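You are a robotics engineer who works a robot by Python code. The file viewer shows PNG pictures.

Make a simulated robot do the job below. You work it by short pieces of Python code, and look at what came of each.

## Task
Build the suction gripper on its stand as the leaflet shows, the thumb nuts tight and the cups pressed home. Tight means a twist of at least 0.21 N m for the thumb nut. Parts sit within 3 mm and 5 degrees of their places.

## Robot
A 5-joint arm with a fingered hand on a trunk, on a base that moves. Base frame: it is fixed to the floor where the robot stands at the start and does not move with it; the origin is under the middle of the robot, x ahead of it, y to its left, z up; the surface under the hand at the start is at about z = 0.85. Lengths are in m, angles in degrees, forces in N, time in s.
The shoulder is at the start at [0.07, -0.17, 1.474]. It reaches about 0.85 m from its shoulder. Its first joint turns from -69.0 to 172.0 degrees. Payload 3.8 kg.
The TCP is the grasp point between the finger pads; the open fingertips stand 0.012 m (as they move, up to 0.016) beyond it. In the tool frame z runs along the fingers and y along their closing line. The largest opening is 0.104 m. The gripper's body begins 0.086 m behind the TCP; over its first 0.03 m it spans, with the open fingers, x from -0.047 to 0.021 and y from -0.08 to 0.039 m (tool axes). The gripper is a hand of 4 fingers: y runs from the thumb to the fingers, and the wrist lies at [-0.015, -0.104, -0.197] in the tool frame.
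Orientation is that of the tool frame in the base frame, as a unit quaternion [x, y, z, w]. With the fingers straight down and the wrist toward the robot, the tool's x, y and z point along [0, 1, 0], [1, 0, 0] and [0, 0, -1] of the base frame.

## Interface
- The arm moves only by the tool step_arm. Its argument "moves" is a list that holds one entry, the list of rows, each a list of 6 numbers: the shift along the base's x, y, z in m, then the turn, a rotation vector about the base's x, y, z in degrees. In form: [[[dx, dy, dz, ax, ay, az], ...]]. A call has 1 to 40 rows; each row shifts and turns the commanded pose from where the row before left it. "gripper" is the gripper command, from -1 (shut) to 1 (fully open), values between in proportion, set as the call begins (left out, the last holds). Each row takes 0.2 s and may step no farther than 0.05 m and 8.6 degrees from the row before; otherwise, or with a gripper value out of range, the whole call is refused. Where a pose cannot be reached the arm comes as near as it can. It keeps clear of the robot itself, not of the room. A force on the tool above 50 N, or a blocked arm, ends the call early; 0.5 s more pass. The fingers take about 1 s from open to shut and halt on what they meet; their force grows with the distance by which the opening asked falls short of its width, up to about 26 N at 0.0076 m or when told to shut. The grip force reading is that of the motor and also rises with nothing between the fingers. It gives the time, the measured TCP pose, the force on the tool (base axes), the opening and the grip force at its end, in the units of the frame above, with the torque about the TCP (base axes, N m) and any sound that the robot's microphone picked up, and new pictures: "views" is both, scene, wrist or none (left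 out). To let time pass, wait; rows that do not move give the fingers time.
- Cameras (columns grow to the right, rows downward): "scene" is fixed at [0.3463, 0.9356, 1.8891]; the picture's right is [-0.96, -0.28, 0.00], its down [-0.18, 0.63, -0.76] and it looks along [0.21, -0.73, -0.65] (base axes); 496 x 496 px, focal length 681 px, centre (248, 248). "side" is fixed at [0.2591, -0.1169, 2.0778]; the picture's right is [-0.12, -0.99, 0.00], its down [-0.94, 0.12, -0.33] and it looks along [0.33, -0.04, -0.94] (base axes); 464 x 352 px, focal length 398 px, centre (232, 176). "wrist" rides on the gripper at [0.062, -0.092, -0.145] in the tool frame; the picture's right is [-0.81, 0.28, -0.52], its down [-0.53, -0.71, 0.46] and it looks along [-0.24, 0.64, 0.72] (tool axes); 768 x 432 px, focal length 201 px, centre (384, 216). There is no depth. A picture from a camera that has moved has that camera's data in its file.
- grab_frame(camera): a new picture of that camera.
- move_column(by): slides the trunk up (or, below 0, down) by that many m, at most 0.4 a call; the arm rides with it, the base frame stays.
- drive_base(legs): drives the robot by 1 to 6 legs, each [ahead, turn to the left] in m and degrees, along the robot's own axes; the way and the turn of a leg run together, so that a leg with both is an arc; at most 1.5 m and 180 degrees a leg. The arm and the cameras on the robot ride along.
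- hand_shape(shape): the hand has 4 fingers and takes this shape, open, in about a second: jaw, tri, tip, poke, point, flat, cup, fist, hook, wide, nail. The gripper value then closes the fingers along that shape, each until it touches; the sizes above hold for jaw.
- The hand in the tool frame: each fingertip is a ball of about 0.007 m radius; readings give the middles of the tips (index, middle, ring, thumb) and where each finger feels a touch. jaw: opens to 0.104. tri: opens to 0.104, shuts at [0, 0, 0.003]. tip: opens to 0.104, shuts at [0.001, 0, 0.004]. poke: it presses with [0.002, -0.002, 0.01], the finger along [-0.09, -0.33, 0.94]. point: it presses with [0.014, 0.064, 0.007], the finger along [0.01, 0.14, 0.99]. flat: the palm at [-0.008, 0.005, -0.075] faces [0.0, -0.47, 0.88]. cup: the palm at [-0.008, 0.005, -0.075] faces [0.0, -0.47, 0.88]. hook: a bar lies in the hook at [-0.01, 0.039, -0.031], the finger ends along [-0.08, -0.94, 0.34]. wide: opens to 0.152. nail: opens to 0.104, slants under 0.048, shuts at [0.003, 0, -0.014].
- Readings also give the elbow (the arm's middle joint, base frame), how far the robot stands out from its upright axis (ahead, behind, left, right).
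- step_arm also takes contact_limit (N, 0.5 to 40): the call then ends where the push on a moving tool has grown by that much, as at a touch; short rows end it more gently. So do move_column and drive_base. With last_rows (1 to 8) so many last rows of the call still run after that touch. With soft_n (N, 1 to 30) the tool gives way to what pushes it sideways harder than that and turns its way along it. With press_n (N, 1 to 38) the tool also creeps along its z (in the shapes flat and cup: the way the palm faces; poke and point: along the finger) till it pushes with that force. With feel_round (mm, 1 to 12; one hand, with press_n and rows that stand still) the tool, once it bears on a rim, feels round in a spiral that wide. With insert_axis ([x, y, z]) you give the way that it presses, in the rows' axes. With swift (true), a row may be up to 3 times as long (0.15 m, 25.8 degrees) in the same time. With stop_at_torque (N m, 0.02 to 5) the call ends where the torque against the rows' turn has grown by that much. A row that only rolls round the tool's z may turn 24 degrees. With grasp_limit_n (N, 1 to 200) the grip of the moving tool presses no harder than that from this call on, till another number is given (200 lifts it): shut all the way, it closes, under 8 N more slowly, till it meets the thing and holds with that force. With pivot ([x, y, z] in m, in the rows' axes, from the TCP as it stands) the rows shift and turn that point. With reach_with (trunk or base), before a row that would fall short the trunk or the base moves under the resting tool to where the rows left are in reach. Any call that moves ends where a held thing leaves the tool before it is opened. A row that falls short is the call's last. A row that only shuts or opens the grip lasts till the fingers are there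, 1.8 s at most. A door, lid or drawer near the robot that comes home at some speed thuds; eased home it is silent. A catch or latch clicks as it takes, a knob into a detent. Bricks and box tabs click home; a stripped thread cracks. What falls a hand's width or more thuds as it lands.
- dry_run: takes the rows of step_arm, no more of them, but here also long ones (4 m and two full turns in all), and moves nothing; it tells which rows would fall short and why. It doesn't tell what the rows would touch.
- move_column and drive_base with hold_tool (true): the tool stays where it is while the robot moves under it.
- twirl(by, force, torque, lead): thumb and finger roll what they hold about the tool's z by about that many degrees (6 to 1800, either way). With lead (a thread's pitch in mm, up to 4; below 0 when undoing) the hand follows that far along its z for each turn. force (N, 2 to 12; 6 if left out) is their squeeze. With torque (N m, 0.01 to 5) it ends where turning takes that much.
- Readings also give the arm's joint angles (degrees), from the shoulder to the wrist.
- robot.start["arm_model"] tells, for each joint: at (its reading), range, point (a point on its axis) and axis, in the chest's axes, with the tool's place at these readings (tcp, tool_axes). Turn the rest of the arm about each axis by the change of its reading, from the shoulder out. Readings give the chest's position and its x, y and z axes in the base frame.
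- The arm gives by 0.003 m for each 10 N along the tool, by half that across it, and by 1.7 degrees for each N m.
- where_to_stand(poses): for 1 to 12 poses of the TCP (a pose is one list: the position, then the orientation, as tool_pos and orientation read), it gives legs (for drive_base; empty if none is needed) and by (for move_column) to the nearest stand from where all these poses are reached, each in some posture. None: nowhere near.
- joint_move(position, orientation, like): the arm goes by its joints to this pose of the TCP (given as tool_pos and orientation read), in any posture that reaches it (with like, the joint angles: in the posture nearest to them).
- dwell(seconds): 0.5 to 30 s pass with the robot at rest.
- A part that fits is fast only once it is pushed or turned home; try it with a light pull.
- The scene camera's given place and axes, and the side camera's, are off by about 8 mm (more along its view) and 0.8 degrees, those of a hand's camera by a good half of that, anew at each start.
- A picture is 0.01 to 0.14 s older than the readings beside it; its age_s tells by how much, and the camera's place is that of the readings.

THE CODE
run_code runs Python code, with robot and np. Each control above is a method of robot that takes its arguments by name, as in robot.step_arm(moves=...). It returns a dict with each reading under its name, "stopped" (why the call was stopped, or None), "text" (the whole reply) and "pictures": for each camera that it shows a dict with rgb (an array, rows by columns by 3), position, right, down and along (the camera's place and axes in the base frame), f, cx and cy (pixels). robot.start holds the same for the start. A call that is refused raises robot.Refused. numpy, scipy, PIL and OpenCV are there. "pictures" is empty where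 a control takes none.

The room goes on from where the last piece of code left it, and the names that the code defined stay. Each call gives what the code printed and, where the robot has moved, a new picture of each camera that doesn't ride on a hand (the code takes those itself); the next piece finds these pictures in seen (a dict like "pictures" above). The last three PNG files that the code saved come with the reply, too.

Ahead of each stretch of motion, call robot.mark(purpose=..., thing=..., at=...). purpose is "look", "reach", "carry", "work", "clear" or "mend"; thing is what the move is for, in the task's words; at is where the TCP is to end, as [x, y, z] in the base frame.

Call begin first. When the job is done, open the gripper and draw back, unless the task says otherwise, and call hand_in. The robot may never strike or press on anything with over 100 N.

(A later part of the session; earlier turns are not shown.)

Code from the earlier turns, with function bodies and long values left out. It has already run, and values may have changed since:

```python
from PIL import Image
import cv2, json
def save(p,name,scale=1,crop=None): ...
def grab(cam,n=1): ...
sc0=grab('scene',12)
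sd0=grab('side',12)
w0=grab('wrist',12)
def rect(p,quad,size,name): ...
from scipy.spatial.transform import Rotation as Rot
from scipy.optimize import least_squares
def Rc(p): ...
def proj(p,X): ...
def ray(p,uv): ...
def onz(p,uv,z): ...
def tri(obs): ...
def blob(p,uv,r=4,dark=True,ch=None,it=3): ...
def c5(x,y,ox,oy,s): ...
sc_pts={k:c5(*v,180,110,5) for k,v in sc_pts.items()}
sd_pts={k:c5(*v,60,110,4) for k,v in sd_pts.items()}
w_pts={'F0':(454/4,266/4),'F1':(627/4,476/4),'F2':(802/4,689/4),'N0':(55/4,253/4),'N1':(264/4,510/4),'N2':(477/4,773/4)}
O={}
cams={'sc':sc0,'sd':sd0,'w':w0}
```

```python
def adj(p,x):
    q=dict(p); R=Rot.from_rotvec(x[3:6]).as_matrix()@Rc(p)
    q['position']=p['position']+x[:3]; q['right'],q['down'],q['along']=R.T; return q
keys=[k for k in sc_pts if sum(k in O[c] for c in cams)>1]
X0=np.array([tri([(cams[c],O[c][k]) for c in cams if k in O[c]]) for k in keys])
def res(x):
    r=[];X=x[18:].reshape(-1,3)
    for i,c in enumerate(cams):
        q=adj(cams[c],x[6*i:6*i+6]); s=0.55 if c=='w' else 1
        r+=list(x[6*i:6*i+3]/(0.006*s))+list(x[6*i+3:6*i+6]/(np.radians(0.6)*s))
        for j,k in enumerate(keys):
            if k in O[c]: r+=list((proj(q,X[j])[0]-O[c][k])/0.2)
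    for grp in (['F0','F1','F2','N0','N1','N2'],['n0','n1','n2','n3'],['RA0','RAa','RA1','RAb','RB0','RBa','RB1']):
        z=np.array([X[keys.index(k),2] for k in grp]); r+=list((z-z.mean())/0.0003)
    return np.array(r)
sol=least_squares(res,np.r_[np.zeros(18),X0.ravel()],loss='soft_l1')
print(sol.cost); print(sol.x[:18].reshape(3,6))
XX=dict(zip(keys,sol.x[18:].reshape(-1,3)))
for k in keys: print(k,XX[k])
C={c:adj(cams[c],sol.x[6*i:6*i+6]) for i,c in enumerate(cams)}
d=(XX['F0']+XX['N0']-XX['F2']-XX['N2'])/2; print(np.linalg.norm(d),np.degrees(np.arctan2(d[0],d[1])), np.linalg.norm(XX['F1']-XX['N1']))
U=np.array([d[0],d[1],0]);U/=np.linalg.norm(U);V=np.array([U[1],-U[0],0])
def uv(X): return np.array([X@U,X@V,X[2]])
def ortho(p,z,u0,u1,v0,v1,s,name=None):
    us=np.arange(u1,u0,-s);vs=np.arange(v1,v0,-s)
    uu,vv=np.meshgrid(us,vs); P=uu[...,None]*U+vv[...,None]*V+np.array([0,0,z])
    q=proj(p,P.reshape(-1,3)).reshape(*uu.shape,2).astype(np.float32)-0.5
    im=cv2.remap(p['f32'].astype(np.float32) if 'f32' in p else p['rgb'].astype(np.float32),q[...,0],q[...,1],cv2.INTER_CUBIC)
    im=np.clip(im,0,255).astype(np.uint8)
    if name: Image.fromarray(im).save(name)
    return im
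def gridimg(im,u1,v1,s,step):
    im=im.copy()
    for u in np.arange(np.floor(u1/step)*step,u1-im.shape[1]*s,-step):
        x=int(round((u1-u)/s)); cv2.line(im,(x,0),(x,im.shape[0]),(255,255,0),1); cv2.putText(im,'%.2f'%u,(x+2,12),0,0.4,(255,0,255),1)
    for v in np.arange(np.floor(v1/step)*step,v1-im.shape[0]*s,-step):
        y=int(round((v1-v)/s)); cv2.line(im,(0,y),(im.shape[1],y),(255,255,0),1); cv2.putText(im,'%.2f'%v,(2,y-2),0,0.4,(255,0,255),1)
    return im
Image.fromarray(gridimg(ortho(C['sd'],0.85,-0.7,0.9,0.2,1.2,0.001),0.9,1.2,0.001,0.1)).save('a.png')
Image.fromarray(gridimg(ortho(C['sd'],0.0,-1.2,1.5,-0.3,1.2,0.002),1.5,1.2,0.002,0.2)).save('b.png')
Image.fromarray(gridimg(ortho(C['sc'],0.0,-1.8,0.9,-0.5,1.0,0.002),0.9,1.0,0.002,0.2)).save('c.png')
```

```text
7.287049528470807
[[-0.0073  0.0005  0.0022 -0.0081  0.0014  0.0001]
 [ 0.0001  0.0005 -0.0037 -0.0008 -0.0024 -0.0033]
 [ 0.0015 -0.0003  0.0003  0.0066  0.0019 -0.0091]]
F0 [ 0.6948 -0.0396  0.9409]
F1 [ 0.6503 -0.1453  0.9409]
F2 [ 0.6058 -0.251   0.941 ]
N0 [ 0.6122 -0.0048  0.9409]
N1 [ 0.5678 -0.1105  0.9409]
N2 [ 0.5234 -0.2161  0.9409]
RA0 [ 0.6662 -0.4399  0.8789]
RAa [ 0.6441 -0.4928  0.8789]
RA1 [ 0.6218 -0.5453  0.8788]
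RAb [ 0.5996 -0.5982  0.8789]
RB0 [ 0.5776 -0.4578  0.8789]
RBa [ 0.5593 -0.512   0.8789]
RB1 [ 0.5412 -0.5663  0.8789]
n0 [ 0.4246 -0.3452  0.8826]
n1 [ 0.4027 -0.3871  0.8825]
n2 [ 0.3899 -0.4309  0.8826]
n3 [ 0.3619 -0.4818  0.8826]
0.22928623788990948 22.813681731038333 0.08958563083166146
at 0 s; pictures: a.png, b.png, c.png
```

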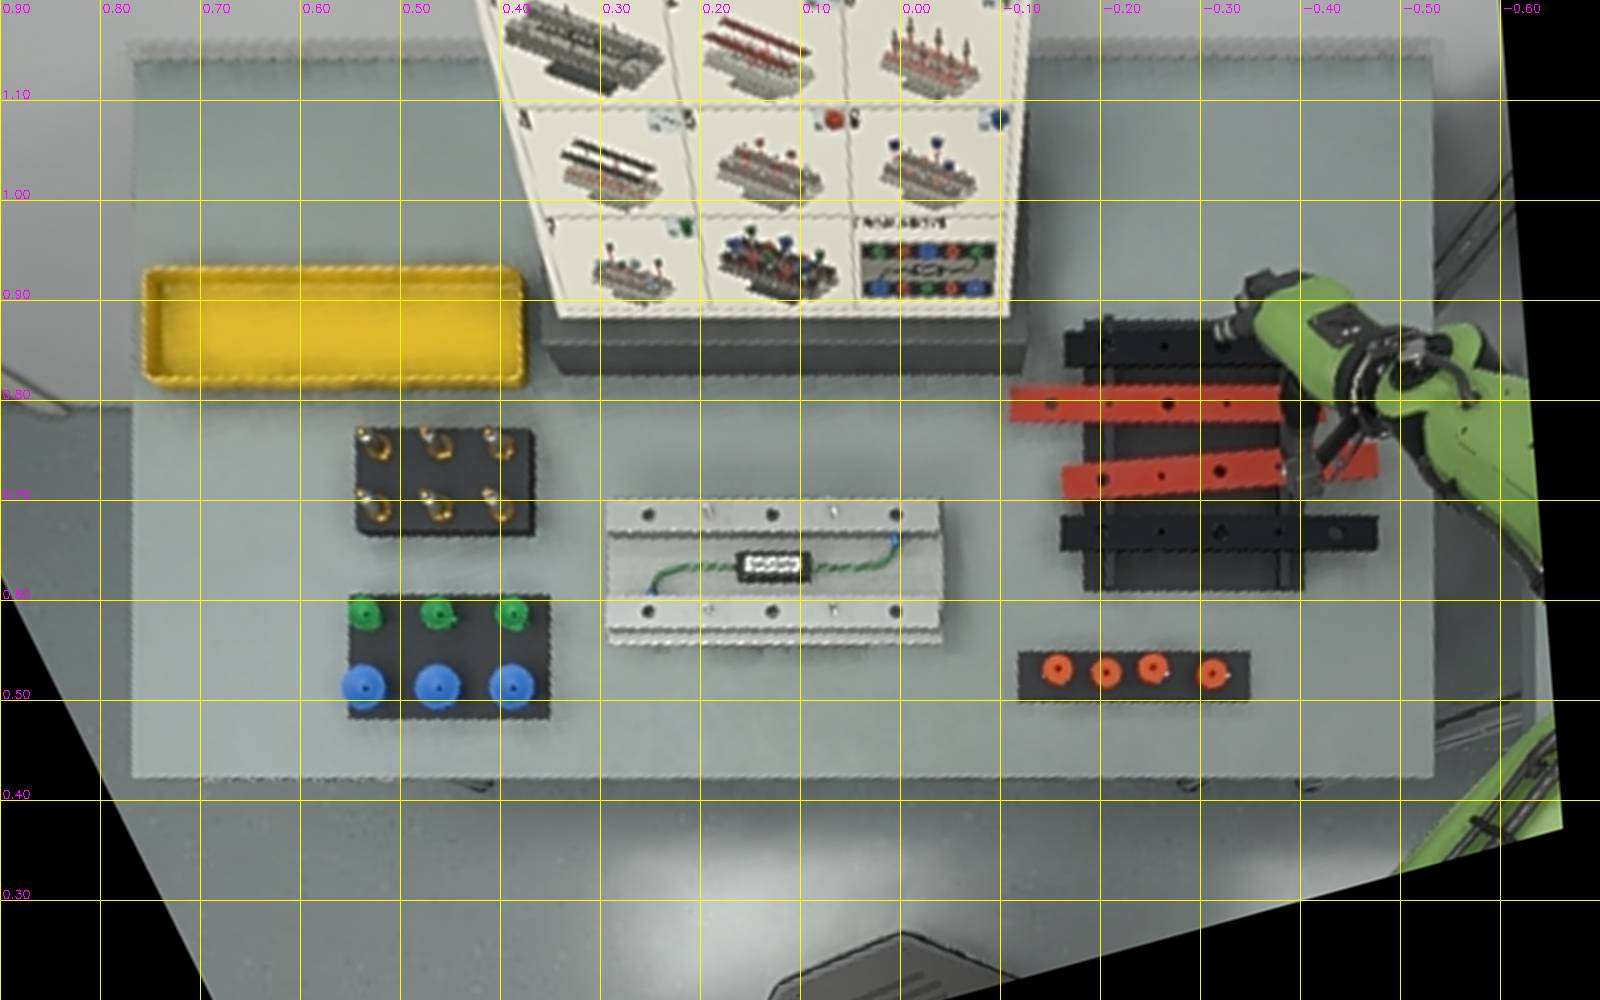

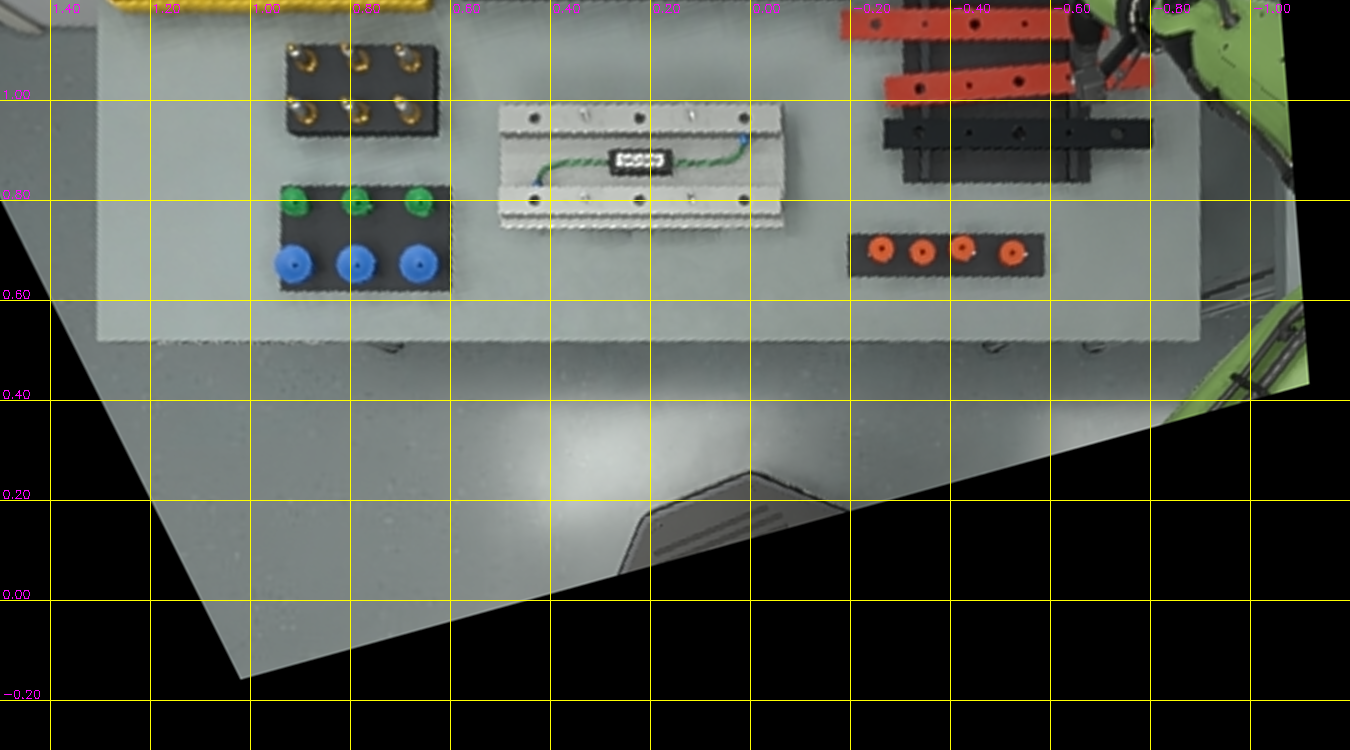

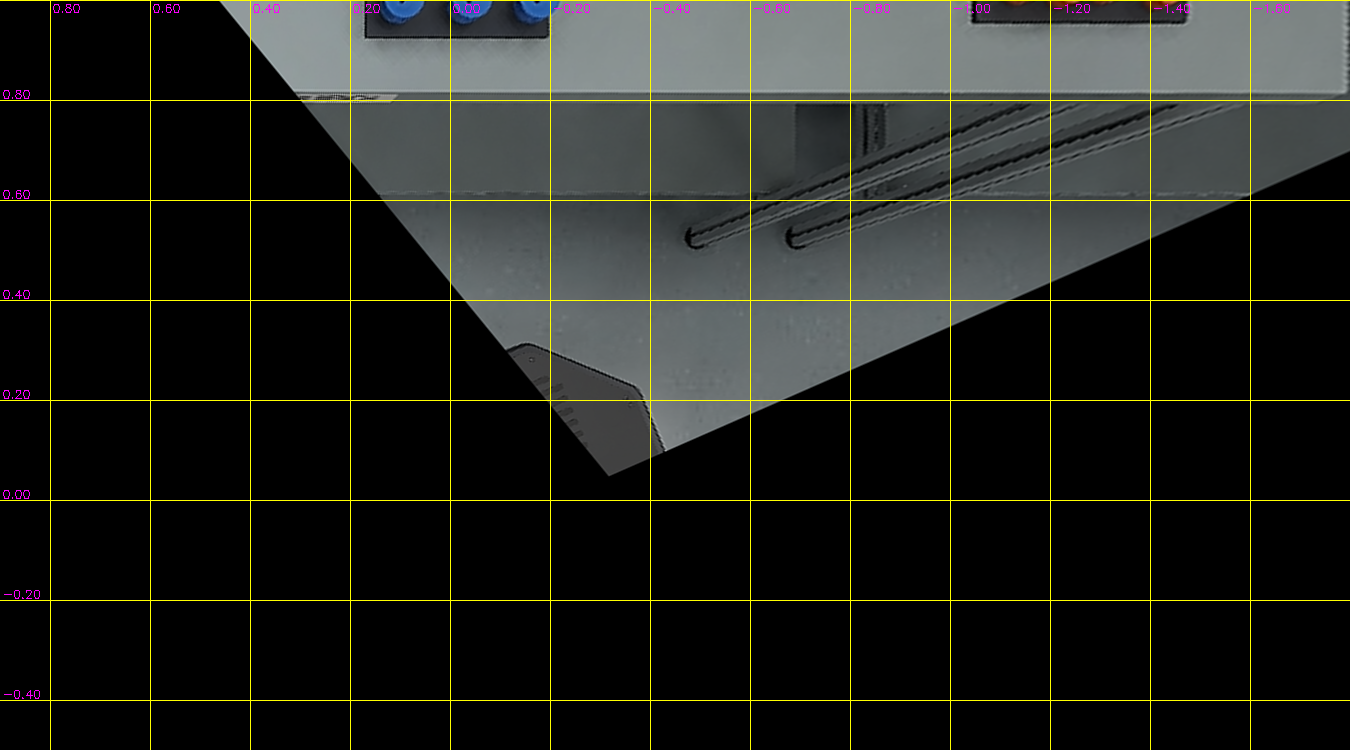

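```python
AM=robot.start['arm_model']
JI=[0,1,3,5,6]
Q0=np.array(AM['at'])[JI]; PT=np.array(AM['point'])[JI]; AX=np.array(AM['axis'])[JI]; AX/=np.linalg.norm(AX,axis=1)[:,None]
RNG=np.array(AM['range'])[JI]; T0=np.array(AM['tcp']); R0=np.array(AM['tool_axes']).T
def rodr(a,t):
    K=np.array([[0,-a[2],a[1]],[a[2],0,-a[0]],[-a[1],a[0],0]]); return np.eye(3)+np.sin(t)*K+(1-np.cos(t))*K@K
def fk(q,pts=False):
    R=np.eye(3);t=np.zeros(3);P=[]
    for i in range(5):
        P.append(R@PT[i]+t)
        Ri=rodr(AX[i],np.radians(q[i]-Q0[i])); t=t+R@(PT[i]-Ri@PT[i]); R=R@Ri
    if pts: return R@T0+t,R@R0,P
    return R@T0+t,R@R0
RD=np.array([[0,1,0],[1,0,0],[0,0,-1.]]).T
def Rz(a): return rodr([0,0,1],np.radians(a))
def Rdown(yaw): return Rz(yaw)@RD
def yawof(R): return np.degrees(np.arctan2(R[1,1],R[0,1]))
def ik_free(p,q0):
    # chest-frame position, z down, yaw free
    f=lambda q:np.r_[(fk(q)[0]-p)*1000,fk(q)[1][:2,2]*300]
    s=least_squares(f,np.clip(q0,RNG[:,0]+1e-3,RNG[:,1]-1e-3),bounds=(RNG[:,0],RNG[:,1]))
    return s.x,np.sqrt(2*s.cost),yawof(fk(s.x)[1])
print(fk([0,0,2,0,0],True))
for zc in (-0.45,-0.35,-0.25):
  for x in (0.45,0.55,0.65):
    out=[]
    for y in (0.1,0,-0.1,-0.17,-0.25,-0.35,-0.45,-0.55):
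        q,e,yw=ik_free(np.array([x,y,zc]),[20,0,70,-50,0])
        out.append('%5.0f%s'%(yw,' ' if e<1 else '!'))
        if y==-0.25: qq=q
    print(zc,x,' '.join(out),qq.round(0))
def quat(R): return Rot.from_matrix(R).as_quat()
def pose(P,yaw): return [*map(float,P),*map(float,quat(Rdown(yaw)))]
for nm,P in (('RB',XX['RB1']),('N1',XX['N1']),('F1',XX['F1'])):
    print(nm,robot.where_to_stand(poses=[pose(P,-22.8)])['text'])
print(robot.where_to_stand(poses=[pose(XX['RB1'],-18.6),pose(XX['N1'],-22.8)])['text'])
```

```text
(array([ 0.0522, -0.1545, -0.8452]), array([[-0.0002,  0.8192, -0.5736],
       [ 1.    ,  0.    , -0.0002],
       [-0.0002, -0.5736, -0.8192]]), [array([ 0.0699, -0.1   ,  0.0001]), array([ 0.0699, -0.1692,  0.0001]), array([ 0.0996, -0.1694, -0.3394]), array([ 0.0798, -0.1695, -0.6237]), array([ 0.0818, -0.1694, -0.6788])])
-0.45 0.45    39!    32     11     -3    -19    -42    -69    -97  [ -5.  15. 117. -78.  25.]
-0.45 0.55    40!    28     10     -3    -17    -35    -53    -67  [ 12.  11.  97. -74.  18.]
-0.45 0.65    35     23      8     -2    -14    -29    -41    -46! [ 30.   9.  71. -65.  13.]
-0.35 0.45    40!    38!    14     -4    -24    -53    -86   -114  [   4.   16.  130. -101.   28.]
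-0.35 0.55    40!    32     11     -3    -20    -41    -61    -75  [ 19.  12. 109. -93.  20.]
-0.35 0.65    39     25      9     -3    -16    -32    -45    -52  [ 34.  10.  84. -82.  13.]
-0.25 0.45    37!    36!    14!    -4!   -24!   -48!   -71!   -96! [  15.   17.  137. -115.   25.]
-0.25 0.55    39!    35     12     -4    -22    -45    -64    -77  [  31.   13.  116. -111.   19.]
-0.25 0.65    38!    26     10     -3    -17    -33    -47    -53  [ 43.  10.  90. -97.  12.]
RB legs: [[0.0, -56.3], [0.2704, 0.0], [0.0, 56.3]]
by: -0.2
N1 legs: [[0.0, -90.0], [-0.15, 0.0], [0.0, 90.0]]
by: -0.2
F1 legs: [[0.0, 45.0], [0.2121, 0.0], [0.0, -45.0]]
by: 0.0
legs: None
by: None
at 0 s; pictures: scene, side
```

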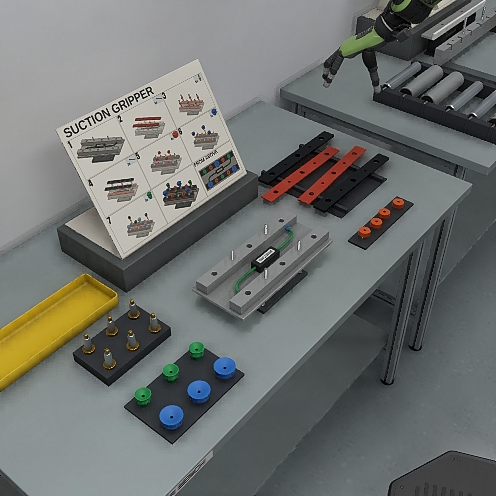

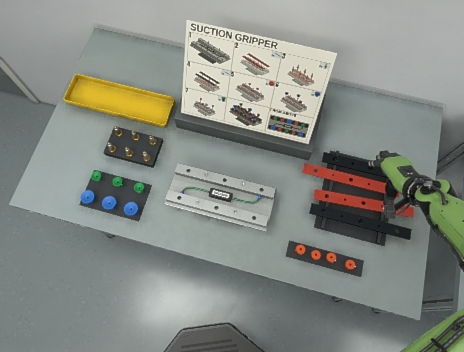

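```python
print({k:uv(v).round(4) for k,v in XX.items()})
def ik_full(p,R,q0,zfix=None,free=(2,)):
    # p relative to chest, one or more coordinates free
    def f(x):
        t,Rr=fk(x[:5]); pp=p.copy()
        for i,j in enumerate(free): pp[j]=x[5+i]
        return np.r_[(t-pp)*1000,Rot.from_matrix(Rr@R.T).as_rotvec()*300]
    x0=np.r_[np.clip(q0,RNG[:,0]+1e-3,RNG[:,1]-1e-3),p[list(free)]]
    s=least_squares(f,x0,bounds=(np.r_[RNG[:,0],[-2]*len(free)],np.r_[RNG[:,1],[2]*len(free)]))
    return s.x,np.sqrt(2*s.cost)
for hT in (22.8,45,60,75,90):
  print('hT',hT)
  for zc in (-0.5,-0.42,-0.34,-0.26):
    out=[]
    for dv in (0.5,0.58,0.66,0.74,0.8):
        # find du with yaw right
        Rb=Rz(hT)
        def f(x):
            t,Rr=fk(x[:5]); 
            return np.r_[(Rb@t-np.array([dv,x[5],zc]))*1000,Rot.from_matrix(Rb@Rr@RD.T).as_rotvec()*300]
        s=least_squares(f,[10,25,90,-70,20,0],bounds=(np.r_[RNG[:,0],-1],np.r_[RNG[:,1],1]))
        e=np.sqrt(2*s.cost)
        out.append('%.2f:%5.2f %s'%(dv,s.x[5],s.x[:5].round(0).astype(int)) if e<1 else '%.2f: --'%dv)
    print(zc,' | '.join(out))
```

```text
{'F0': array([0.2329, 0.6558, 0.9409]), 'F1': array([0.1182, 0.6558, 0.9409]), 'F2': array([0.0035, 0.6558, 0.941 ]), 'N0': array([0.2329, 0.5662, 0.9409]), 'N1': array([0.1183, 0.5662, 0.9409]), 'N2': array([0.0037, 0.5662, 0.9409]), 'RA0': array([-0.1472,  0.7846,  0.8789]), 'RAa': array([-0.2045,  0.7847,  0.8789]), 'RA1': array([-0.2616,  0.7846,  0.8788]), 'RAb': array([-0.3189,  0.7846,  0.8789]), 'RB0': array([-0.198 ,  0.7099,  0.8789]), 'RBa': array([-0.255 ,  0.7141,  0.8789]), 'RB1': array([-0.3122,  0.7185,  0.8789]), 'n0': array([-0.1536,  0.5252,  0.8826]), 'n1': array([-0.2006,  0.5213,  0.8825]), 'n2': array([-0.2461,  0.5265,  0.8826]), 'n3': array([-0.3038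,  0.5204,  0.8826])}
hT 22.8
-0.5 0.50:-0.10 [-11  19 111 -67  32] | 0.58:-0.07 [  4  16  96 -66  26] | 0.66:-0.05 [ 19  14  77 -61  22] | 0.74:-0.04 [ 36  13  48 -49  18] | 0.80: --
-0.42 0.50:-0.07 [ -5  17 124 -85  30] | 0.58:-0.05 [  8  15 108 -82  25] | 0.66:-0.03 [ 22  14  89 -76  22] | 0.74:-0.03 [ 36  13  64 -66  18] | 0.80:-0.03 [ 52  14  34 -51  14]
-0.34 0.50:-0.05 [   4   16  133 -103   26] | 0.58:-0.03 [ 16  14 116 -98  23] | 0.66:-0.02 [ 27  14  97 -90  20] | 0.74:-0.01 [ 40  14  74 -79  17] | 0.80:-0.02 [ 52  14  50 -67  14]
-0.26 0.50: -- | 0.58:-0.02 [  26   14  121 -113   21] | 0.66:-0.01 [  36   13  102 -103   18] | 0.74:-0.01 [ 47  14  79 -90  16] | 0.80:-0.02 [ 57  15  57 -78  13]
hT 45
-0.5 0.50:-0.06 [-33  44 117 -65  76] | 0.58: 0.03 [ -7  30 102 -71  55] | 0.66: 0.08 [ 10  26  83 -67  46] | 0.74: 0.10 [ 27  25  57 -56  39] | 0.80: 0.09 [ 47  26  21 -38  31]
-0.42 0.50: 0.03 [-15  33 128 -90  61] | 0.58: 0.08 [  2  28 112 -88  50] | 0.66: 0.11 [ 16  26  92 -81  44] | 0.74: 0.13 [ 30  25  69 -71  38] | 0.80: 0.12 [ 43  26  45 -59  32]
-0.34 0.50: 0.07 [  -1   28  136 -110   52] | 0.58: 0.11 [  12   26  118 -104   46] | 0.66: 0.13 [ 24  25  99 -95  40] | 0.74: 0.15 [ 36  25  76 -83  35] | 0.80: 0.14 [ 47  26  55 -72  30]
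-0.26 0.50: -- | 0.58: -- | 0.66: 0.14 [  33   25  102 -107   36] | 0.74: 0.15 [ 43  26  81 -94  32] | 0.80: 0.15 [ 52  27  61 -83  28]
hT 60
-0.5 0.50: -- | 0.58: 0.14 [ -8  35 100 -76  70] | 0.66: 0.19 [ 10  32  79 -69  60] | 0.74: 0.21 [ 27  32  51 -57  51] | 0.80: 0.18 [ 47  34  13 -35  40]
-0.42 0.50: 0.13 [-15  37 126 -96  75] | 0.58: 0.19 [  3  33 107 -92  64] | 0.66: 0.23 [ 18  31  86 -83  56] | 0.74: 0.25 [ 32  32  61 -71  48] | 0.80: 0.23 [ 45  34  37 -57  41]
-0.34 0.50: 0.17 [   1   33  131 -114   65] | 0.58: 0.22 [  14   32  112 -106   58] | 0.66: 0.26 [ 26  32  91 -95  51] | 0.74: 0.27 [ 38  33  68 -83  45] | 0.80: 0.25 [ 48  35  47 -70  39]
-0.26 0.50: -- | 0.58: -- | 0.66: 0.27 [  35   32   94 -106   47] | 0.74: 0.27 [ 45  34  72 -93  41] | 0.80: 0.26 [ 53  36  54 -81  36]
hT 75
-0.5 0.50: 0.18 [-25  42 113 -84  95] | 0.58: 0.28 [  0  36  89 -80  78] | 0.66: 0.33 [ 17  36  64 -69  68] | 0.74: 0.32 [ 34  38  32 -51  58] | 0.80: --
-0.42 0.50: 0.27 [  -5   37  115 -102   81] | 0.58: 0.34 [ 11  36  93 -93  71] | 0.66: 0.37 [ 25  36  70 -81  64] | 0.74: 0.36 [ 38  39  43 -65  55] | 0.80: 0.32 [ 51  43  15 -47  45]
-0.34 0.50: -- | 0.58: 0.37 [  21   36   96 -104   66] | 0.66: 0.39 [ 32  37  74 -91  59] | 0.74: 0.38 [ 43  40  51 -77  51] | 0.80: 0.35 [ 53  44  30 -63  44]
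-0.26 0.50: -- | 0.58: 0.38 [  31   37   99 -115   60] | 0.66: 0.40 [  40   39   78 -101   54] | 0.74: 0.39 [ 49  42  57 -87  47] | 0.80: 0.36 [ 57  46  39 -75  40]
hT 90
-0.5 0.50: 0.39 [  0  37  89 -88  90] | 0.58: 0.45 [ 16  38  63 -75  80] | 0.66: 0.45 [ 30  41  35 -58  71] | 0.74: -- | 0.80: --
-0.42 0.50: 0.45 [ 12  38  90 -99  83] | 0.58: 0.49 [ 24  40  66 -86  75] | 0.66: 0.49 [ 36  43  43 -70  67] | 0.74: 0.44 [ 48  49  14 -50  56] | 0.80: --
-0.34 0.50: 0.48 [  22   39   92 -109   77] | 0.58: 0.51 [ 32  42  71 -95  70] | 0.66: 0.51 [ 41  45  49 -81  62] | 0.74: 0.47 [ 51  50  26 -65  53] | 0.80: 0.39 [ 61  57   4 -49  42]
-0.26 0.50: -- | 0.58: 0.51 [  39   44   75 -105   64] | 0.66: 0.51 [ 47  48  56 -91  58] | 0.74: 0.47 [ 55  53  36 -77  49] | 0.80: 0.41 [ 63  59  19 -65  41]
at 0 s; pictures: none, as the robot has not moved
```

```python
def W(u,v,z): return u*U+v*V+np.array([0,0,z])
sc_s={'s00':(130,277),'s01':(248,188),'s02':(360,104),'s10':(235,350),'s11':(352,259),'s12':(465,173),
      'f00':(145,346),'f01':(261,257),'f02':(371,173),'f10':(248,421),'f11':(364,329),'f12':(473,241),
      'g0':(415,570),'g1':(554,450),'g2':(683,339),'b0':(557,675),'b1':(695,550),'b2':(823,431),
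      'gh0':(416,579),'gh1':(555,458),'gh2':(683,347),'bh0':(558,685),'bh1':(695,558),'bh2':(824,439)}
sd_s={'s00':(223,72),'s01':(292,90),'s02':(362,107),'s10':(193,135),'s11':(265,154),'s12':(337,172),
      'f00':(234,91),'f01':(302,108),'f02':(371,125),'f10':(206,154),'f11':(277,172),'f12':(347,191),
      'g0':(145,262),'g1':(229,285),'g2':(315,309),'b0':(109,346),'b1':(195,370),'b2':(283,395),
      'gh0':(147,265),'gh1':(231,287),'gh2':(317,311),'bh0':(112,349),'bh1':(198,373),'bh2':(286,397)}
for k in sc_s:
    X=tri([(C['sc'],c5(*sc_s[k],60,280,5)),(C['sd'],c5(*sd_s[k],60,110,4))]); XX[k]=X; print(k,uv(X))
for k,a,b in (('KN0',(741,452),(1054,404)),('KN1',(866,351),(1201,443)),('KN2',(981,258),(1349,483)),('KF0',(460,317),(1100,194)),('KFa',(527,271),(1170,214)),('KF1',(587,226),(1241,232)),
   ('tFa',(262,704),(584,250)),('tFb',(429,572),(733,289)),('tNa',(429,792),(548,362)),('tNb',(596,655),(701,403))):
    X=tri([(C['sc'],c5(*a,180,110,5)),(C['sd'],c5(*b,60,110,4))]); XX[k]=X; print(k,uv(X))
```

```text
s00 [0.5052 0.739  0.9256]
s01 [0.4459 0.7384 0.9268]
s02 [0.3867 0.7384 0.9276]
s10 [0.5062 0.6791 0.9288]
s11 [0.4465 0.6797 0.9276]
s12 [0.3868 0.6799 0.927 ]
f00 [0.5063 0.7389 0.8881]
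f01 [0.4467 0.7389 0.8887]
f02 [0.387  0.7392 0.8887]
f10 [0.5071 0.6791 0.8897]
f11 [0.4467 0.6801 0.8882]
f12 [0.3868 0.68   0.8881]
g0 [0.5177 0.578  0.8937]
g1 [0.4467 0.5773 0.8947]
g2 [0.3754 0.5772 0.8939]
b0 [0.5183 0.5061 0.8944]
b1 [0.4472 0.5058 0.8941]
b2 [0.3754 0.5057 0.8937]
gh0 [0.5178 0.5777 0.8885]
gh1 [0.4465 0.5774 0.8897]
gh2 [0.3751 0.5775 0.8887]
bh0 [0.5181 0.506  0.8882]
bh1 [0.4466 0.5058 0.8883]
bh2 [0.3745 0.506  0.888 ]
KN0 [-0.1965  0.6585  0.8832]
KN1 [-0.3107  0.6581  0.8835]
KN2 [-0.4235  0.6571  0.8841]
KF0 [-0.1986  0.8381  0.8861]
KFa [-0.2557  0.8365  0.8861]
KF1 [-0.313   0.8376  0.8852]
tFa [0.1753 0.6555 0.9655]
tFb [0.0611 0.6559 0.9655]
tNa [0.1756 0.566  0.9671]
tNb [0.0609 0.5661 0.9657]
at 0 s; pictures: none, as the robot has not moved
```

```python
KK=[np.array([[0,-a[2],a[1]],[a[2],0,-a[0]],[-a[1],a[0],0]]) for a in AX]
def fkv(q):
    n=len(q);R=np.tile(np.eye(3),(n,1,1));t=np.zeros((n,3));axs=[];pts=[]
    for i in range(5):
        axs.append(R@AX[i]);pts.append(R@PT[i]+t)
        th=np.radians(q[:,i]-Q0[i])[:,None,None]
        Ri=np.eye(3)+np.sin(th)*KK[i]+(1-np.cos(th))*(KK[i]@KK[i])
        t=t+np.einsum('nij,nj->ni',R,PT[i]-Ri@PT[i]);R=R@Ri
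    return R@T0+t,R@R0,np.array(axs),np.array(pts)
def ikv(P,q0=None,it=60):
    q=np.tile(np.array([15,15,90,-80,20.]) ,(len(P),1)) if q0 is None else q0.copy()
    for k in range(it):
        t,R,a,p=fkv(q); z=R[:,:,2]
        e=np.c_[P-t,-0.3*z[:,:2]]
        J=np.stack([np.c_[np.cross(a[i],t-p[i]),0.3*np.cross(a[i],z)[:,:2]] for i in range(5)],2)
        dq=np.linalg.solve(J.transpose(0,2,1)@J+1e-4*np.eye(5),np.einsum('nji,nj->ni',J,e)[...,None])[...,0]
        dq=np.degrees(dq); dq/=np.maximum(1,np.abs(dq).max(1)/8)[:,None]
        q=np.clip(q+dq,RNG[:,0],RNG[:,1])
    t,R,a,p=fkv(q)
    err=np.linalg.norm(np.c_[P-t,0.3*(R[:,:,2]-[0,0,-1])],axis=1)
    yaw=np.degrees(np.arctan2(R[:,1,1],R[:,0,1]))
    mg=np.minimum(q-RNG[:,0]-np.array([0,0,15,0,0]),RNG[:,1]-q).min(1)
    mg[err>3e-4]=-99
    return q,yaw,mg
xs=np.arange(0.0,0.85,0.02);ys=np.arange(-0.9,0.25,0.02);zs=np.arange(-0.56,-0.2,0.04)
G=np.stack(np.meshgrid(xs,ys,zs,indexing='ij'),-1)
qG,yG,mG=ikv(G.reshape(-1,3))
yG=yG.reshape(G.shape[:3]);mG=mG.reshape(G.shape[:3])
from scipy.interpolate import RegularGridInterpolator as RGI
fM=RGI((xs,ys,zs),np.maximum(mG,-10),bounds_error=False,fill_value=-10); fY=RGI((xs,ys,zs),yG,bounds_error=False,fill_value=0)
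for iz in (2,4,6):
    print('zc',zs[iz]); print('     '+''.join('%5.2f'%y for y in ys[::-3]))
    for ix in range(len(xs)-1,-1,-3):
        print('%.2f '%xs[ix]+''.join('%5.0f'%yG[ix,iy,iz] if mG[ix,iy,iz]>3 else '    .' for iy in range(len(ys)-1,-1,-3)))
def best(pts,vmax=0.11):
    out=[]
    pts=np.array(pts)
    for hT in range(-10,95,5):
        b=None
        for ub in np.arange(-0.5,0.7,0.02):
            for vb in np.arange(-0.05,vmax+1e-3,0.02):
                rel=(np.c_[pts[:,1]-vb,pts[:,0]-ub,pts[:,2]])@Rz(hT)
                hs=np.arange(1.2,1.46,0.02)
                m=fM((rel[None]-np.array([0,0,1.])*hs[:,None,None]).reshape(-1,3)).reshape(len(hs),-1).min(1)
                if b is None or m.max()>b[0]: b=(m.max(),hT,ub,vb,hs[m.argmax()])
        out.append(b)
    return np.array(out)
holes=[(u,v) for u in (0.0035,0.233) for v in (0.566,0.656)]
print(best([(u,v,z) for u in (0.387,0.507) for v in (0.68,0.74) for z in (0.91,1.0)]+[(u,v,z) for u,v in holes for z in (0.965,1.02)]))
```

```text
zc -0.48
      0.24 0.18 0.12 0.06 0.00-0.06-0.12-0.18-0.24-0.30-0.36-0.42-0.48-0.54-0.60-0.66-0.72-0.78-0.84-0.90
0.84     .    .    .    .    .    .    .    .    .    .    .    .    .    .    .    .    .    .    .    .
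0.78     .    .    .    .    .    .    .    .    .    .    .    .    .    .    .    .    .    .    .    .
0.72     .    .    .    .    .   11    4   -3  -10    .    .    .    .    .    .    .    .    .    .    .
0.66     .    .    .   29   21   13    5   -4  -12  -20  -28  -35    .    .    .    .    .    .    .    .
0.60     .    .    .   33   24   15    5   -4  -14  -23  -32  -41  -49  -54    .    .    .    .    .    .
0.54     .    .    .    .   27   16    6   -4  -15  -25  -36  -47  -57  -65  -69    .    .    .    .    .
0.48     .    .    .    .   29   17    6   -5  -16  -27  -39  -52  -66  -78  -85  -84    .    .    .    .
0.42     .    .    .    .    .   18    6   -5  -16  -28  -42  -59  -79 -102 -112 -108    .    .    .    .
0.36     .    .    .    .    .   17    6   -4  -15  -27  -42  -66    .    .    . -141 -117    .    .    .
0.30     .    .    .    .    .    .    5   -4  -12  -21  -34  -75    .    .    .    .    .    .    .    .
0.24     .    .    .    .    .    .    3   -2   -5    5    .  -73  -57    .    .    .    .    .    .    .
0.18     .    .    .    .    .    .   -2    1   11    .    .  -85    .    .    .    .    .    .    .    .
0.12     .    .    .    .    .    .    .    .    .    .    .  -94    .    .    .    .    .    .    .    .
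0.06     .    .    .    .    .    .    .    .    .    . -122    .    .    .    .    .    .    .    .    .
0.00     .    .    .    .    .    .    .    .    .    .    .    .    .    .    .    .    .    .    .    .
zc -0.3999999999999999
      0.24 0.18 0.12 0.06 0.00-0.06-0.12-0.18-0.24-0.30-0.36-0.42-0.48-0.54-0.60-0.66-0.72-0.78-0.84-0.90
0.84     .    .    .    .    .    .    .    .    .    .    .    .    .    .    .    .    .    .    .    .
0.78     .    .    .    .    .    .    .    .    .    .    .    .    .    .    .    .    .    .    .    .
0.72     .    .    .   25   20   12    5   -3  -11  -19  -26    .    .    .    .    .    .    .    .    .
0.66     .    .    .   32   23   15    5   -4  -13  -23  -31  -39  -45    .    .    .    .    .    .    .
0.60     .    .    .    .   27   17    6   -5  -15  -26  -36  -46  -54  -60  -61    .    .    .    .    .
0.54     .    .    .    .   31   19    7   -5  -17  -29  -41  -54  -65  -73  -78  -75    .    .    .    .
0.48     .    .    .    .    .   21    7   -6  -19  -32  -47  -63  -79  -91  -98  -96    .    .    .    .
0.42     .    .    .    .    .   22    8   -6  -20  -35  -53  -75    .    . -134 -123 -109    .    .    .
0.36     .    .    .    .    .    .    8   -6  -20  -37  -60    .    .    .    . -160 -134    .    .    .
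0.30     .    .    .    .    .    .    .    .    .    .  -68    .    .    .    .    .    .    .    .    .
0.24     .    .    .    .    .    .    .    .    .    .    .    .    .    .    .    .    .    .    .    .
0.18     .    .    .    .    .    .    .    .    .    .    .    .    .    .    .    .    .    .    .    .
0.12     .    .    .    .    .    .    .    .    .    .    .    .    .    .    .    .    .    .    .    .
0.06     .    .    .    .    .    .    .    .    .    .    .    .    .    .    .    .    .    .    .    .
0.00     .    .    .    .    .    .    .    .    .    .    .    .    .    .    .    .    .    .    .    .
zc -0.31999999999999984
      0.24 0.18 0.12 0.06 0.00-0.06-0.12-0.18-0.24-0.30-0.36-0.42-0.48-0.54-0.60-0.66-0.72-0.78-0.84-0.90
0.84     .    .    .    .    .    .    .    .    .    .    .    .    .    .    .    .    .    .    .    .
0.78     .    .    .    .    .    .    4   -3   -9    .    .    .    .    .    .    .    .    .    .    .
0.72     .    .    .   27   21   13    5   -4  -12  -20  -27  -33    .    .    .    .    .    .    .    .
0.66     .    .    .   33   25   16    6   -4  -14  -24  -33  -41  -48  -51    .    .    .    .    .    .
0.60     .    .    .    .   29   18    7   -5  -17  -28  -39  -49  -58  -64  -66    .    .    .    .    .
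0.54     .    .    .    .   34   21    8   -6  -19  -33  -46  -59  -70  -78  -82  -80    .    .    .    .
0.48     .    .    .    .    .   24    9   -6  -22  -37  -54  -71    .  -99 -103 -101  -92    .    .    .
0.42     .    .    .    .    .   27   10   -7  -24    .    .    .    .    .    . -128 -115    .    .    .
0.36     .    .    .    .    .    .    .    .    .    .    .    .    .    .    .    . -141 -119    .    .
0.30     .    .    .    .    .    .    .    .    .    .    .    .    .    .    .    . -167 -139    .    .
0.24     .    .    .    .    .    .    .    .    .    .    .    .    .    .    .    .    .    .    .    .
0.18     .    .    .    .    .    .    .    .    .    .    .    .    .    .    .    .    .    .    .    .
0.12     .    .    .    .    .    .    .    .    .    .    .    .    .    .    .    .    .    .    .    .
0.06     .    .    .    .    .    .    .    .    .    .    .    .    .    .    .    .    .    .    .    .
0.00     .    .    .    .    .    .    .    .    .    .    .    .    .    .    .    .    .    .    .    .
[[  8.9738 -10.       0.64     0.11     1.36  ]
 [ 14.6331  -5.       0.64     0.11     1.38  ]
 [ 16.4243   0.       0.62     0.11     1.42  ]
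 [ 17.9836   5.       0.56     0.07     1.44  ]
 [ 16.3668  10.       0.54     0.03     1.42  ]
 [ 13.5778  15.       0.52     0.01     1.42  ]
 [  8.464   20.       0.5     -0.01     1.4   ]
 [  3.3379  25.       0.46    -0.03     1.4   ]
 [ -5.5893  30.       0.42    -0.05     1.38  ]
 [ -7.3468  35.       0.16     0.11     1.44  ]
 [-10.      40.       0.08     0.11     1.38  ]
 [-10.      45.       0.04     0.11     1.4   ]
 [-10.      50.      -0.5     -0.05     1.2   ]
 [-10.      55.       0.06     0.09     1.44  ]
 [-10.      60.       0.02     0.11     1.42  ]
 [-10.      65.      -0.5     -0.05     1.2   ]
 [-10.      70.      -0.5     -0.05     1.2   ]
 [-10.      75.      -0.08     0.11     1.36  ]
 [-10.      80.      -0.5     -0.05     1.2   ]
 [-10.      85.      -0.5     -0.05     1.2   ]
 [-10.      90.      -0.5     -0.05     1.2   ]]
at 0 s; pictures: none, as the robot has not moved
```

```python
def ik6v(Rt,q,it=80):
    # orientation only, min-norm -> samples of the pose manifold
    for k in range(it):
        t,R,a,p=fkv(q); e=Rot.from_matrix(Rt@R.transpose(0,2,1)).as_rotvec()
        J=a.transpose(1,2,0)
        dq=np.einsum('nij,ni->nj',J,np.linalg.solve(J@J.transpose(0,2,1)+1e-3*np.eye(3),e[...,None])[...,0])
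        dq=np.degrees(dq); dq/=np.maximum(1,np.abs(dq).max(1)/15)[:,None]
        q=np.clip(q+dq,RNG[:,0],RNG[:,1])
    t,R,a,p=fkv(q); e=np.linalg.norm(Rot.from_matrix(Rt@R.transpose(0,2,1)).as_rotvec(),axis=1)
    return q[e<1e-3],t[e<1e-3]
rng=np.random.default_rng(0)
tiles=[]
for hT in (-20,-10,0,10,22.8,35,45,60,75,90,100,115):
    q,t=ik6v(Rdown(-hT),rng.uniform(RNG[:,0],RNG[:,1],(12000,5)),30)
    t=t@Rz(hT).T
    im=np.full((400,500,3),255,np.uint8)
    for g in np.arange(-0.8,0.81,0.1):
        x=int(250-g*300); cv2.line(im,(x,0),(x,400),(200,200,200) if abs(g)>1e-3 else (0,0,0),1)
    for g in np.arange(0,1.01,0.1):
        y=int(350-g*300); cv2.line(im,(0,y),(500,y),(200,200,200) if abs(g)>1e-3 and abs(g-.5)>1e-3 else (0,0,0),1)
    for qq,tt in zip(q,t):
        if -0.6<tt[2]<0.1:
            c=(255,0,0) if qq[1]>75 else (0,0,255)
            if tt[2]>-0.2: c=(0,180,0)
            cv2.circle(im,(int(250-tt[1]*300),int(350-tt[0]*300)),1,c,-1)
    cv2.putText(im,str(hT),(5,20),0,0.7,(0,0,0),2); tiles.append(im)
Image.fromarray(np.vstack([np.hstack(tiles[i:i+3]) for i in range(0,12,3)])).save('a.png')
```

```text
at 0 s; pictures: a.png
```

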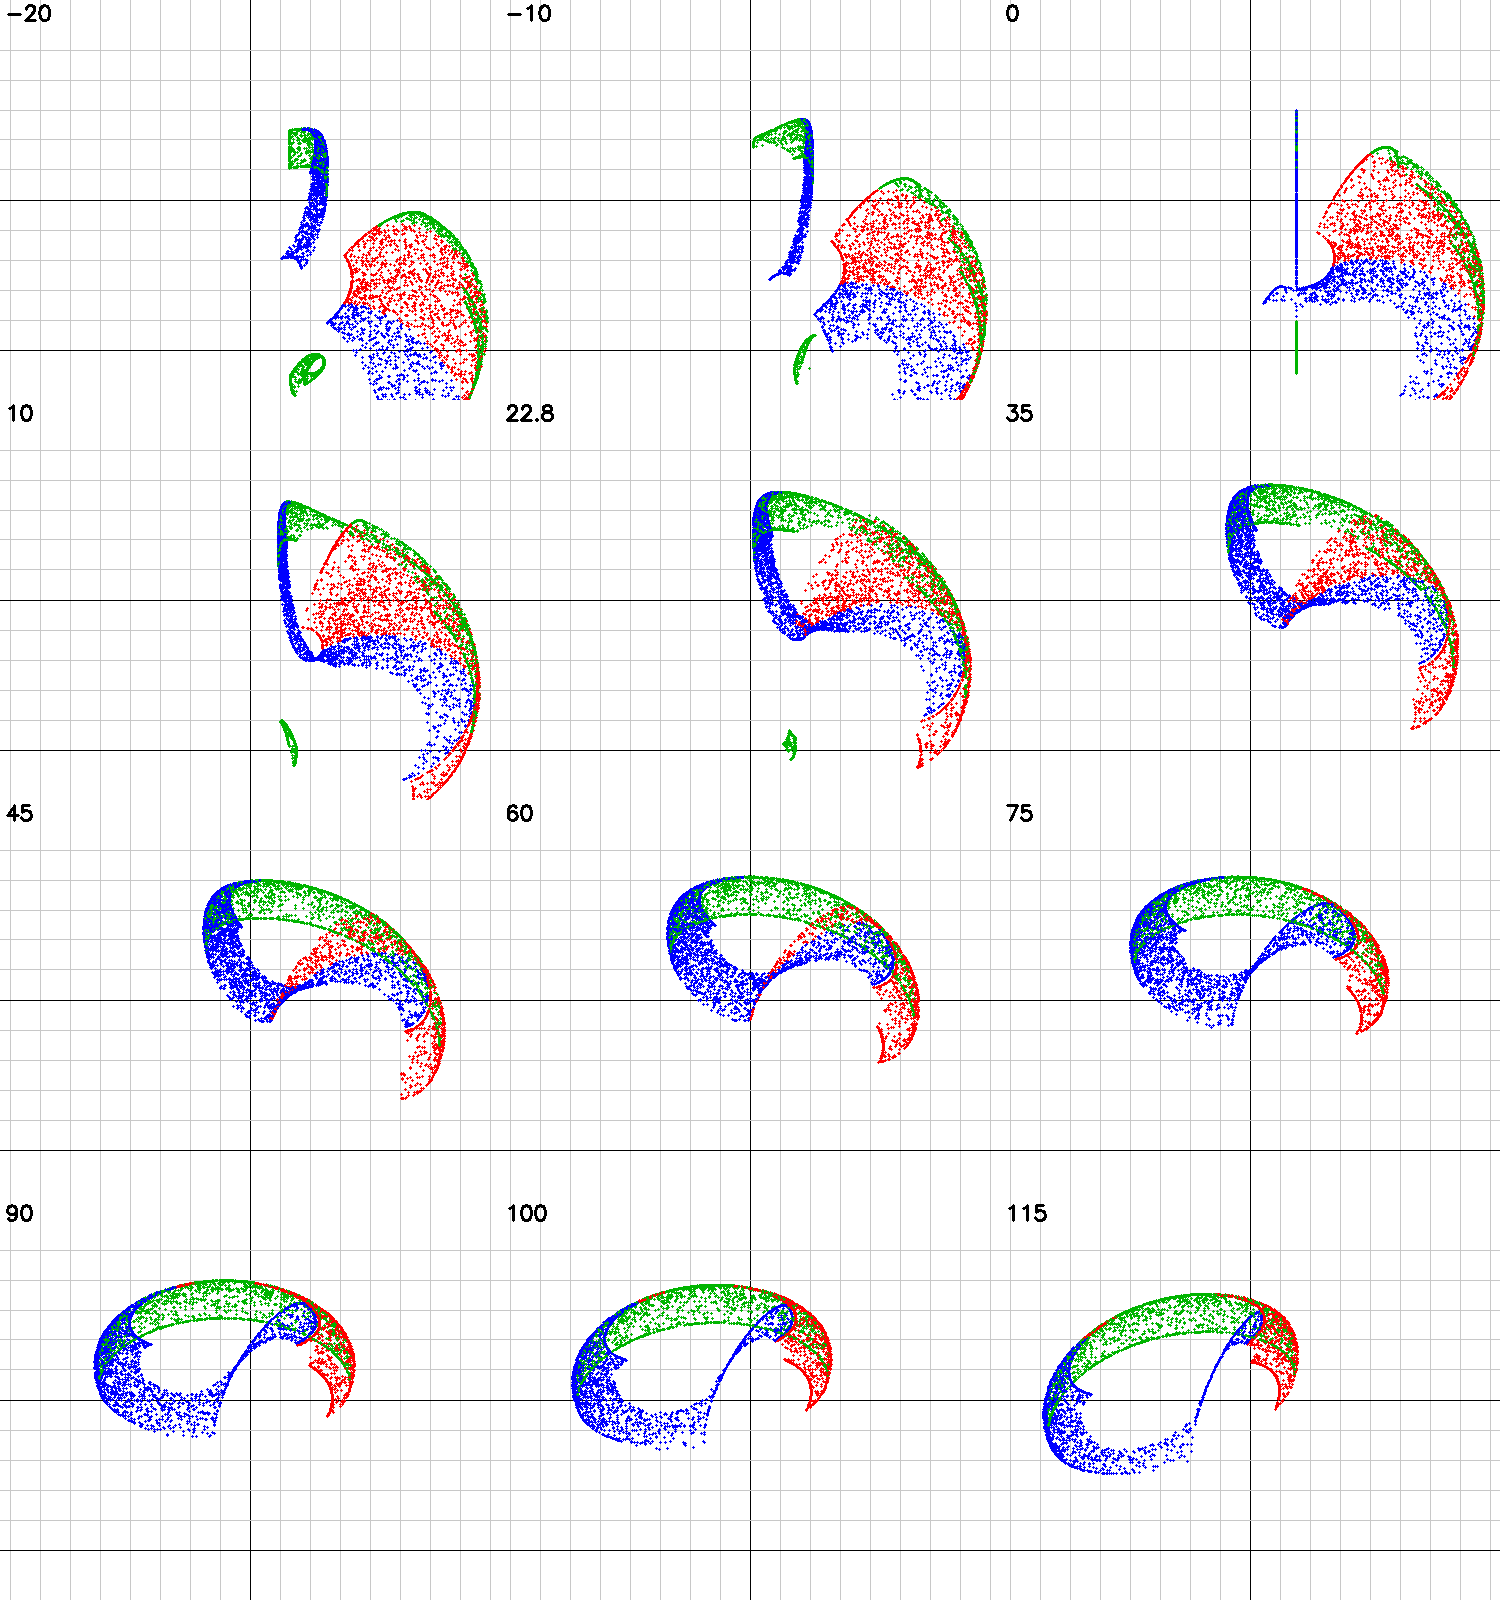

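```python
def solve6(hT,dv,du,yaw=0,q0=(-50,60,50,0,120),z0=-0.4):
    Rb=Rz(hT)
    def f(x):
        t,Rr=fk(x[:5]); 
        return np.r_[(Rb@t-np.array([dv,du,x[5]]))*1000,Rot.from_matrix(Rb@Rr@Rdown(yaw).T).as_rotvec()*300]
    s=least_squares(f,np.r_[q0,z0],bounds=(np.r_[RNG[:,0],-0.7],np.r_[RNG[:,1],0.1]))
    return s.x,np.sqrt(2*s.cost)
for hT in (45,60,75,90):
    q,t=ik6v(Rdown(-hT),rng.uniform(RNG[:,0],RNG[:,1],(40000,5)),30)
    t=t@Rz(hT).T; m=(t[:,2]>-0.62)&(t[:,2]<-0.2)&(q[:,0]<0); q=q[m];t=t[m]
    print('hT',hT)
    for dv in (0.55,0.62,0.69,0.76,0.82):
        out=[]
        for du in (0,-0.1,-0.2,-0.3,-0.4):
            i=np.argmin(np.hypot(t[:,0]-dv,t[:,1]-du))
            x,e=solve6(hT,dv,du,0,q[i],t[i,2])
            out.append('%s %.2f'%(x[:5].round(0).astype(int),x[5]) if e<1 else '   --   ')
        print(dv,' | '.join(out))
```

```text
hT 45
0.55 [-15  33 106 -68  61] -0.51 | [-24  38  89 -44  67] -0.59 | [-46  59  95 -34  95] -0.55 | [-39  50  66 -10  83] -0.61 | [-41  53  49   9  87] -0.59
0.62 [ -2  29  77 -50  53] -0.59 |    --    | [-61  88  94 -30 127] -0.48 | [-54  73  76 -12 109] -0.51 | [-51  68  55   8 104] -0.51
0.69 [ 21  25  32 -25  42] -0.65 |    --    |    --    | [-61  88  69  -4 126] -0.45 | [-58  81  50  15 119] -0.43
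0.76    --    |    --    |    --    | [-66  98  56   9 138] -0.39 | [-63  93  35  30 132] -0.34
0.82    --    |    --    |    --    |    --    |    --   
hT 60
0.55 [-34  47 102 -58  91] -0.55 |    --    |    --    | [-15  37   2  28  75] -0.68 | [-28  43   2  38  85] -0.61
0.62 [-15  37  68 -38  74] -0.64 | [-63  79  96 -38 132] -0.51 | [-37  49  58 -12  93] -0.62 | [-37  48  38   8  93] -0.61 | [-41  52  20  28  98] -0.55
0.69    --    |    --    | [-59  74  70 -13 125] -0.51 | [-53  65  49   6 114] -0.52 | [-52  64  25  29 113] -0.46
0.76    --    |    --    |    --    | [-62  77  42  16 129] -0.43 | [-61  76  11  47 128] -0.32
0.82    --    |    --    |    --    |    --    |    --   
hT 75
0.55    --    |    --    |    --    |    --    |    --   
0.62 [-35  46  70 -34 103] -0.63 |    --    |    --    |    --    |    --   
0.69    --    | [-59  64  68 -18 129] -0.54 | [-43  51  36   5 110] -0.59 | [-42  50  13  28 109] -0.53 |    --   
0.76    --    |    --    | [-60  65  41   9 131] -0.49 | [-56  61  15  33 126] -0.42 |    --   
0.82    --    |    --    |    --    |    --    |    --   
hT 90
0.55    --    |    --    |    --    |    --    |    --   
0.62    --    |    --    |    --    |    --    |    --   
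0.69    --    | [-34  42  17   9 112] -0.62 |    --    |    --    |    --   
0.76    --    | [-61  57  39   5 137] -0.51 | [-53  51   9  31 128] -0.47 |    --    |    --   
0.82    --    |    --    |    --    |    --    |    --
at 0 s; pictures: none, as the robot has not moved
```

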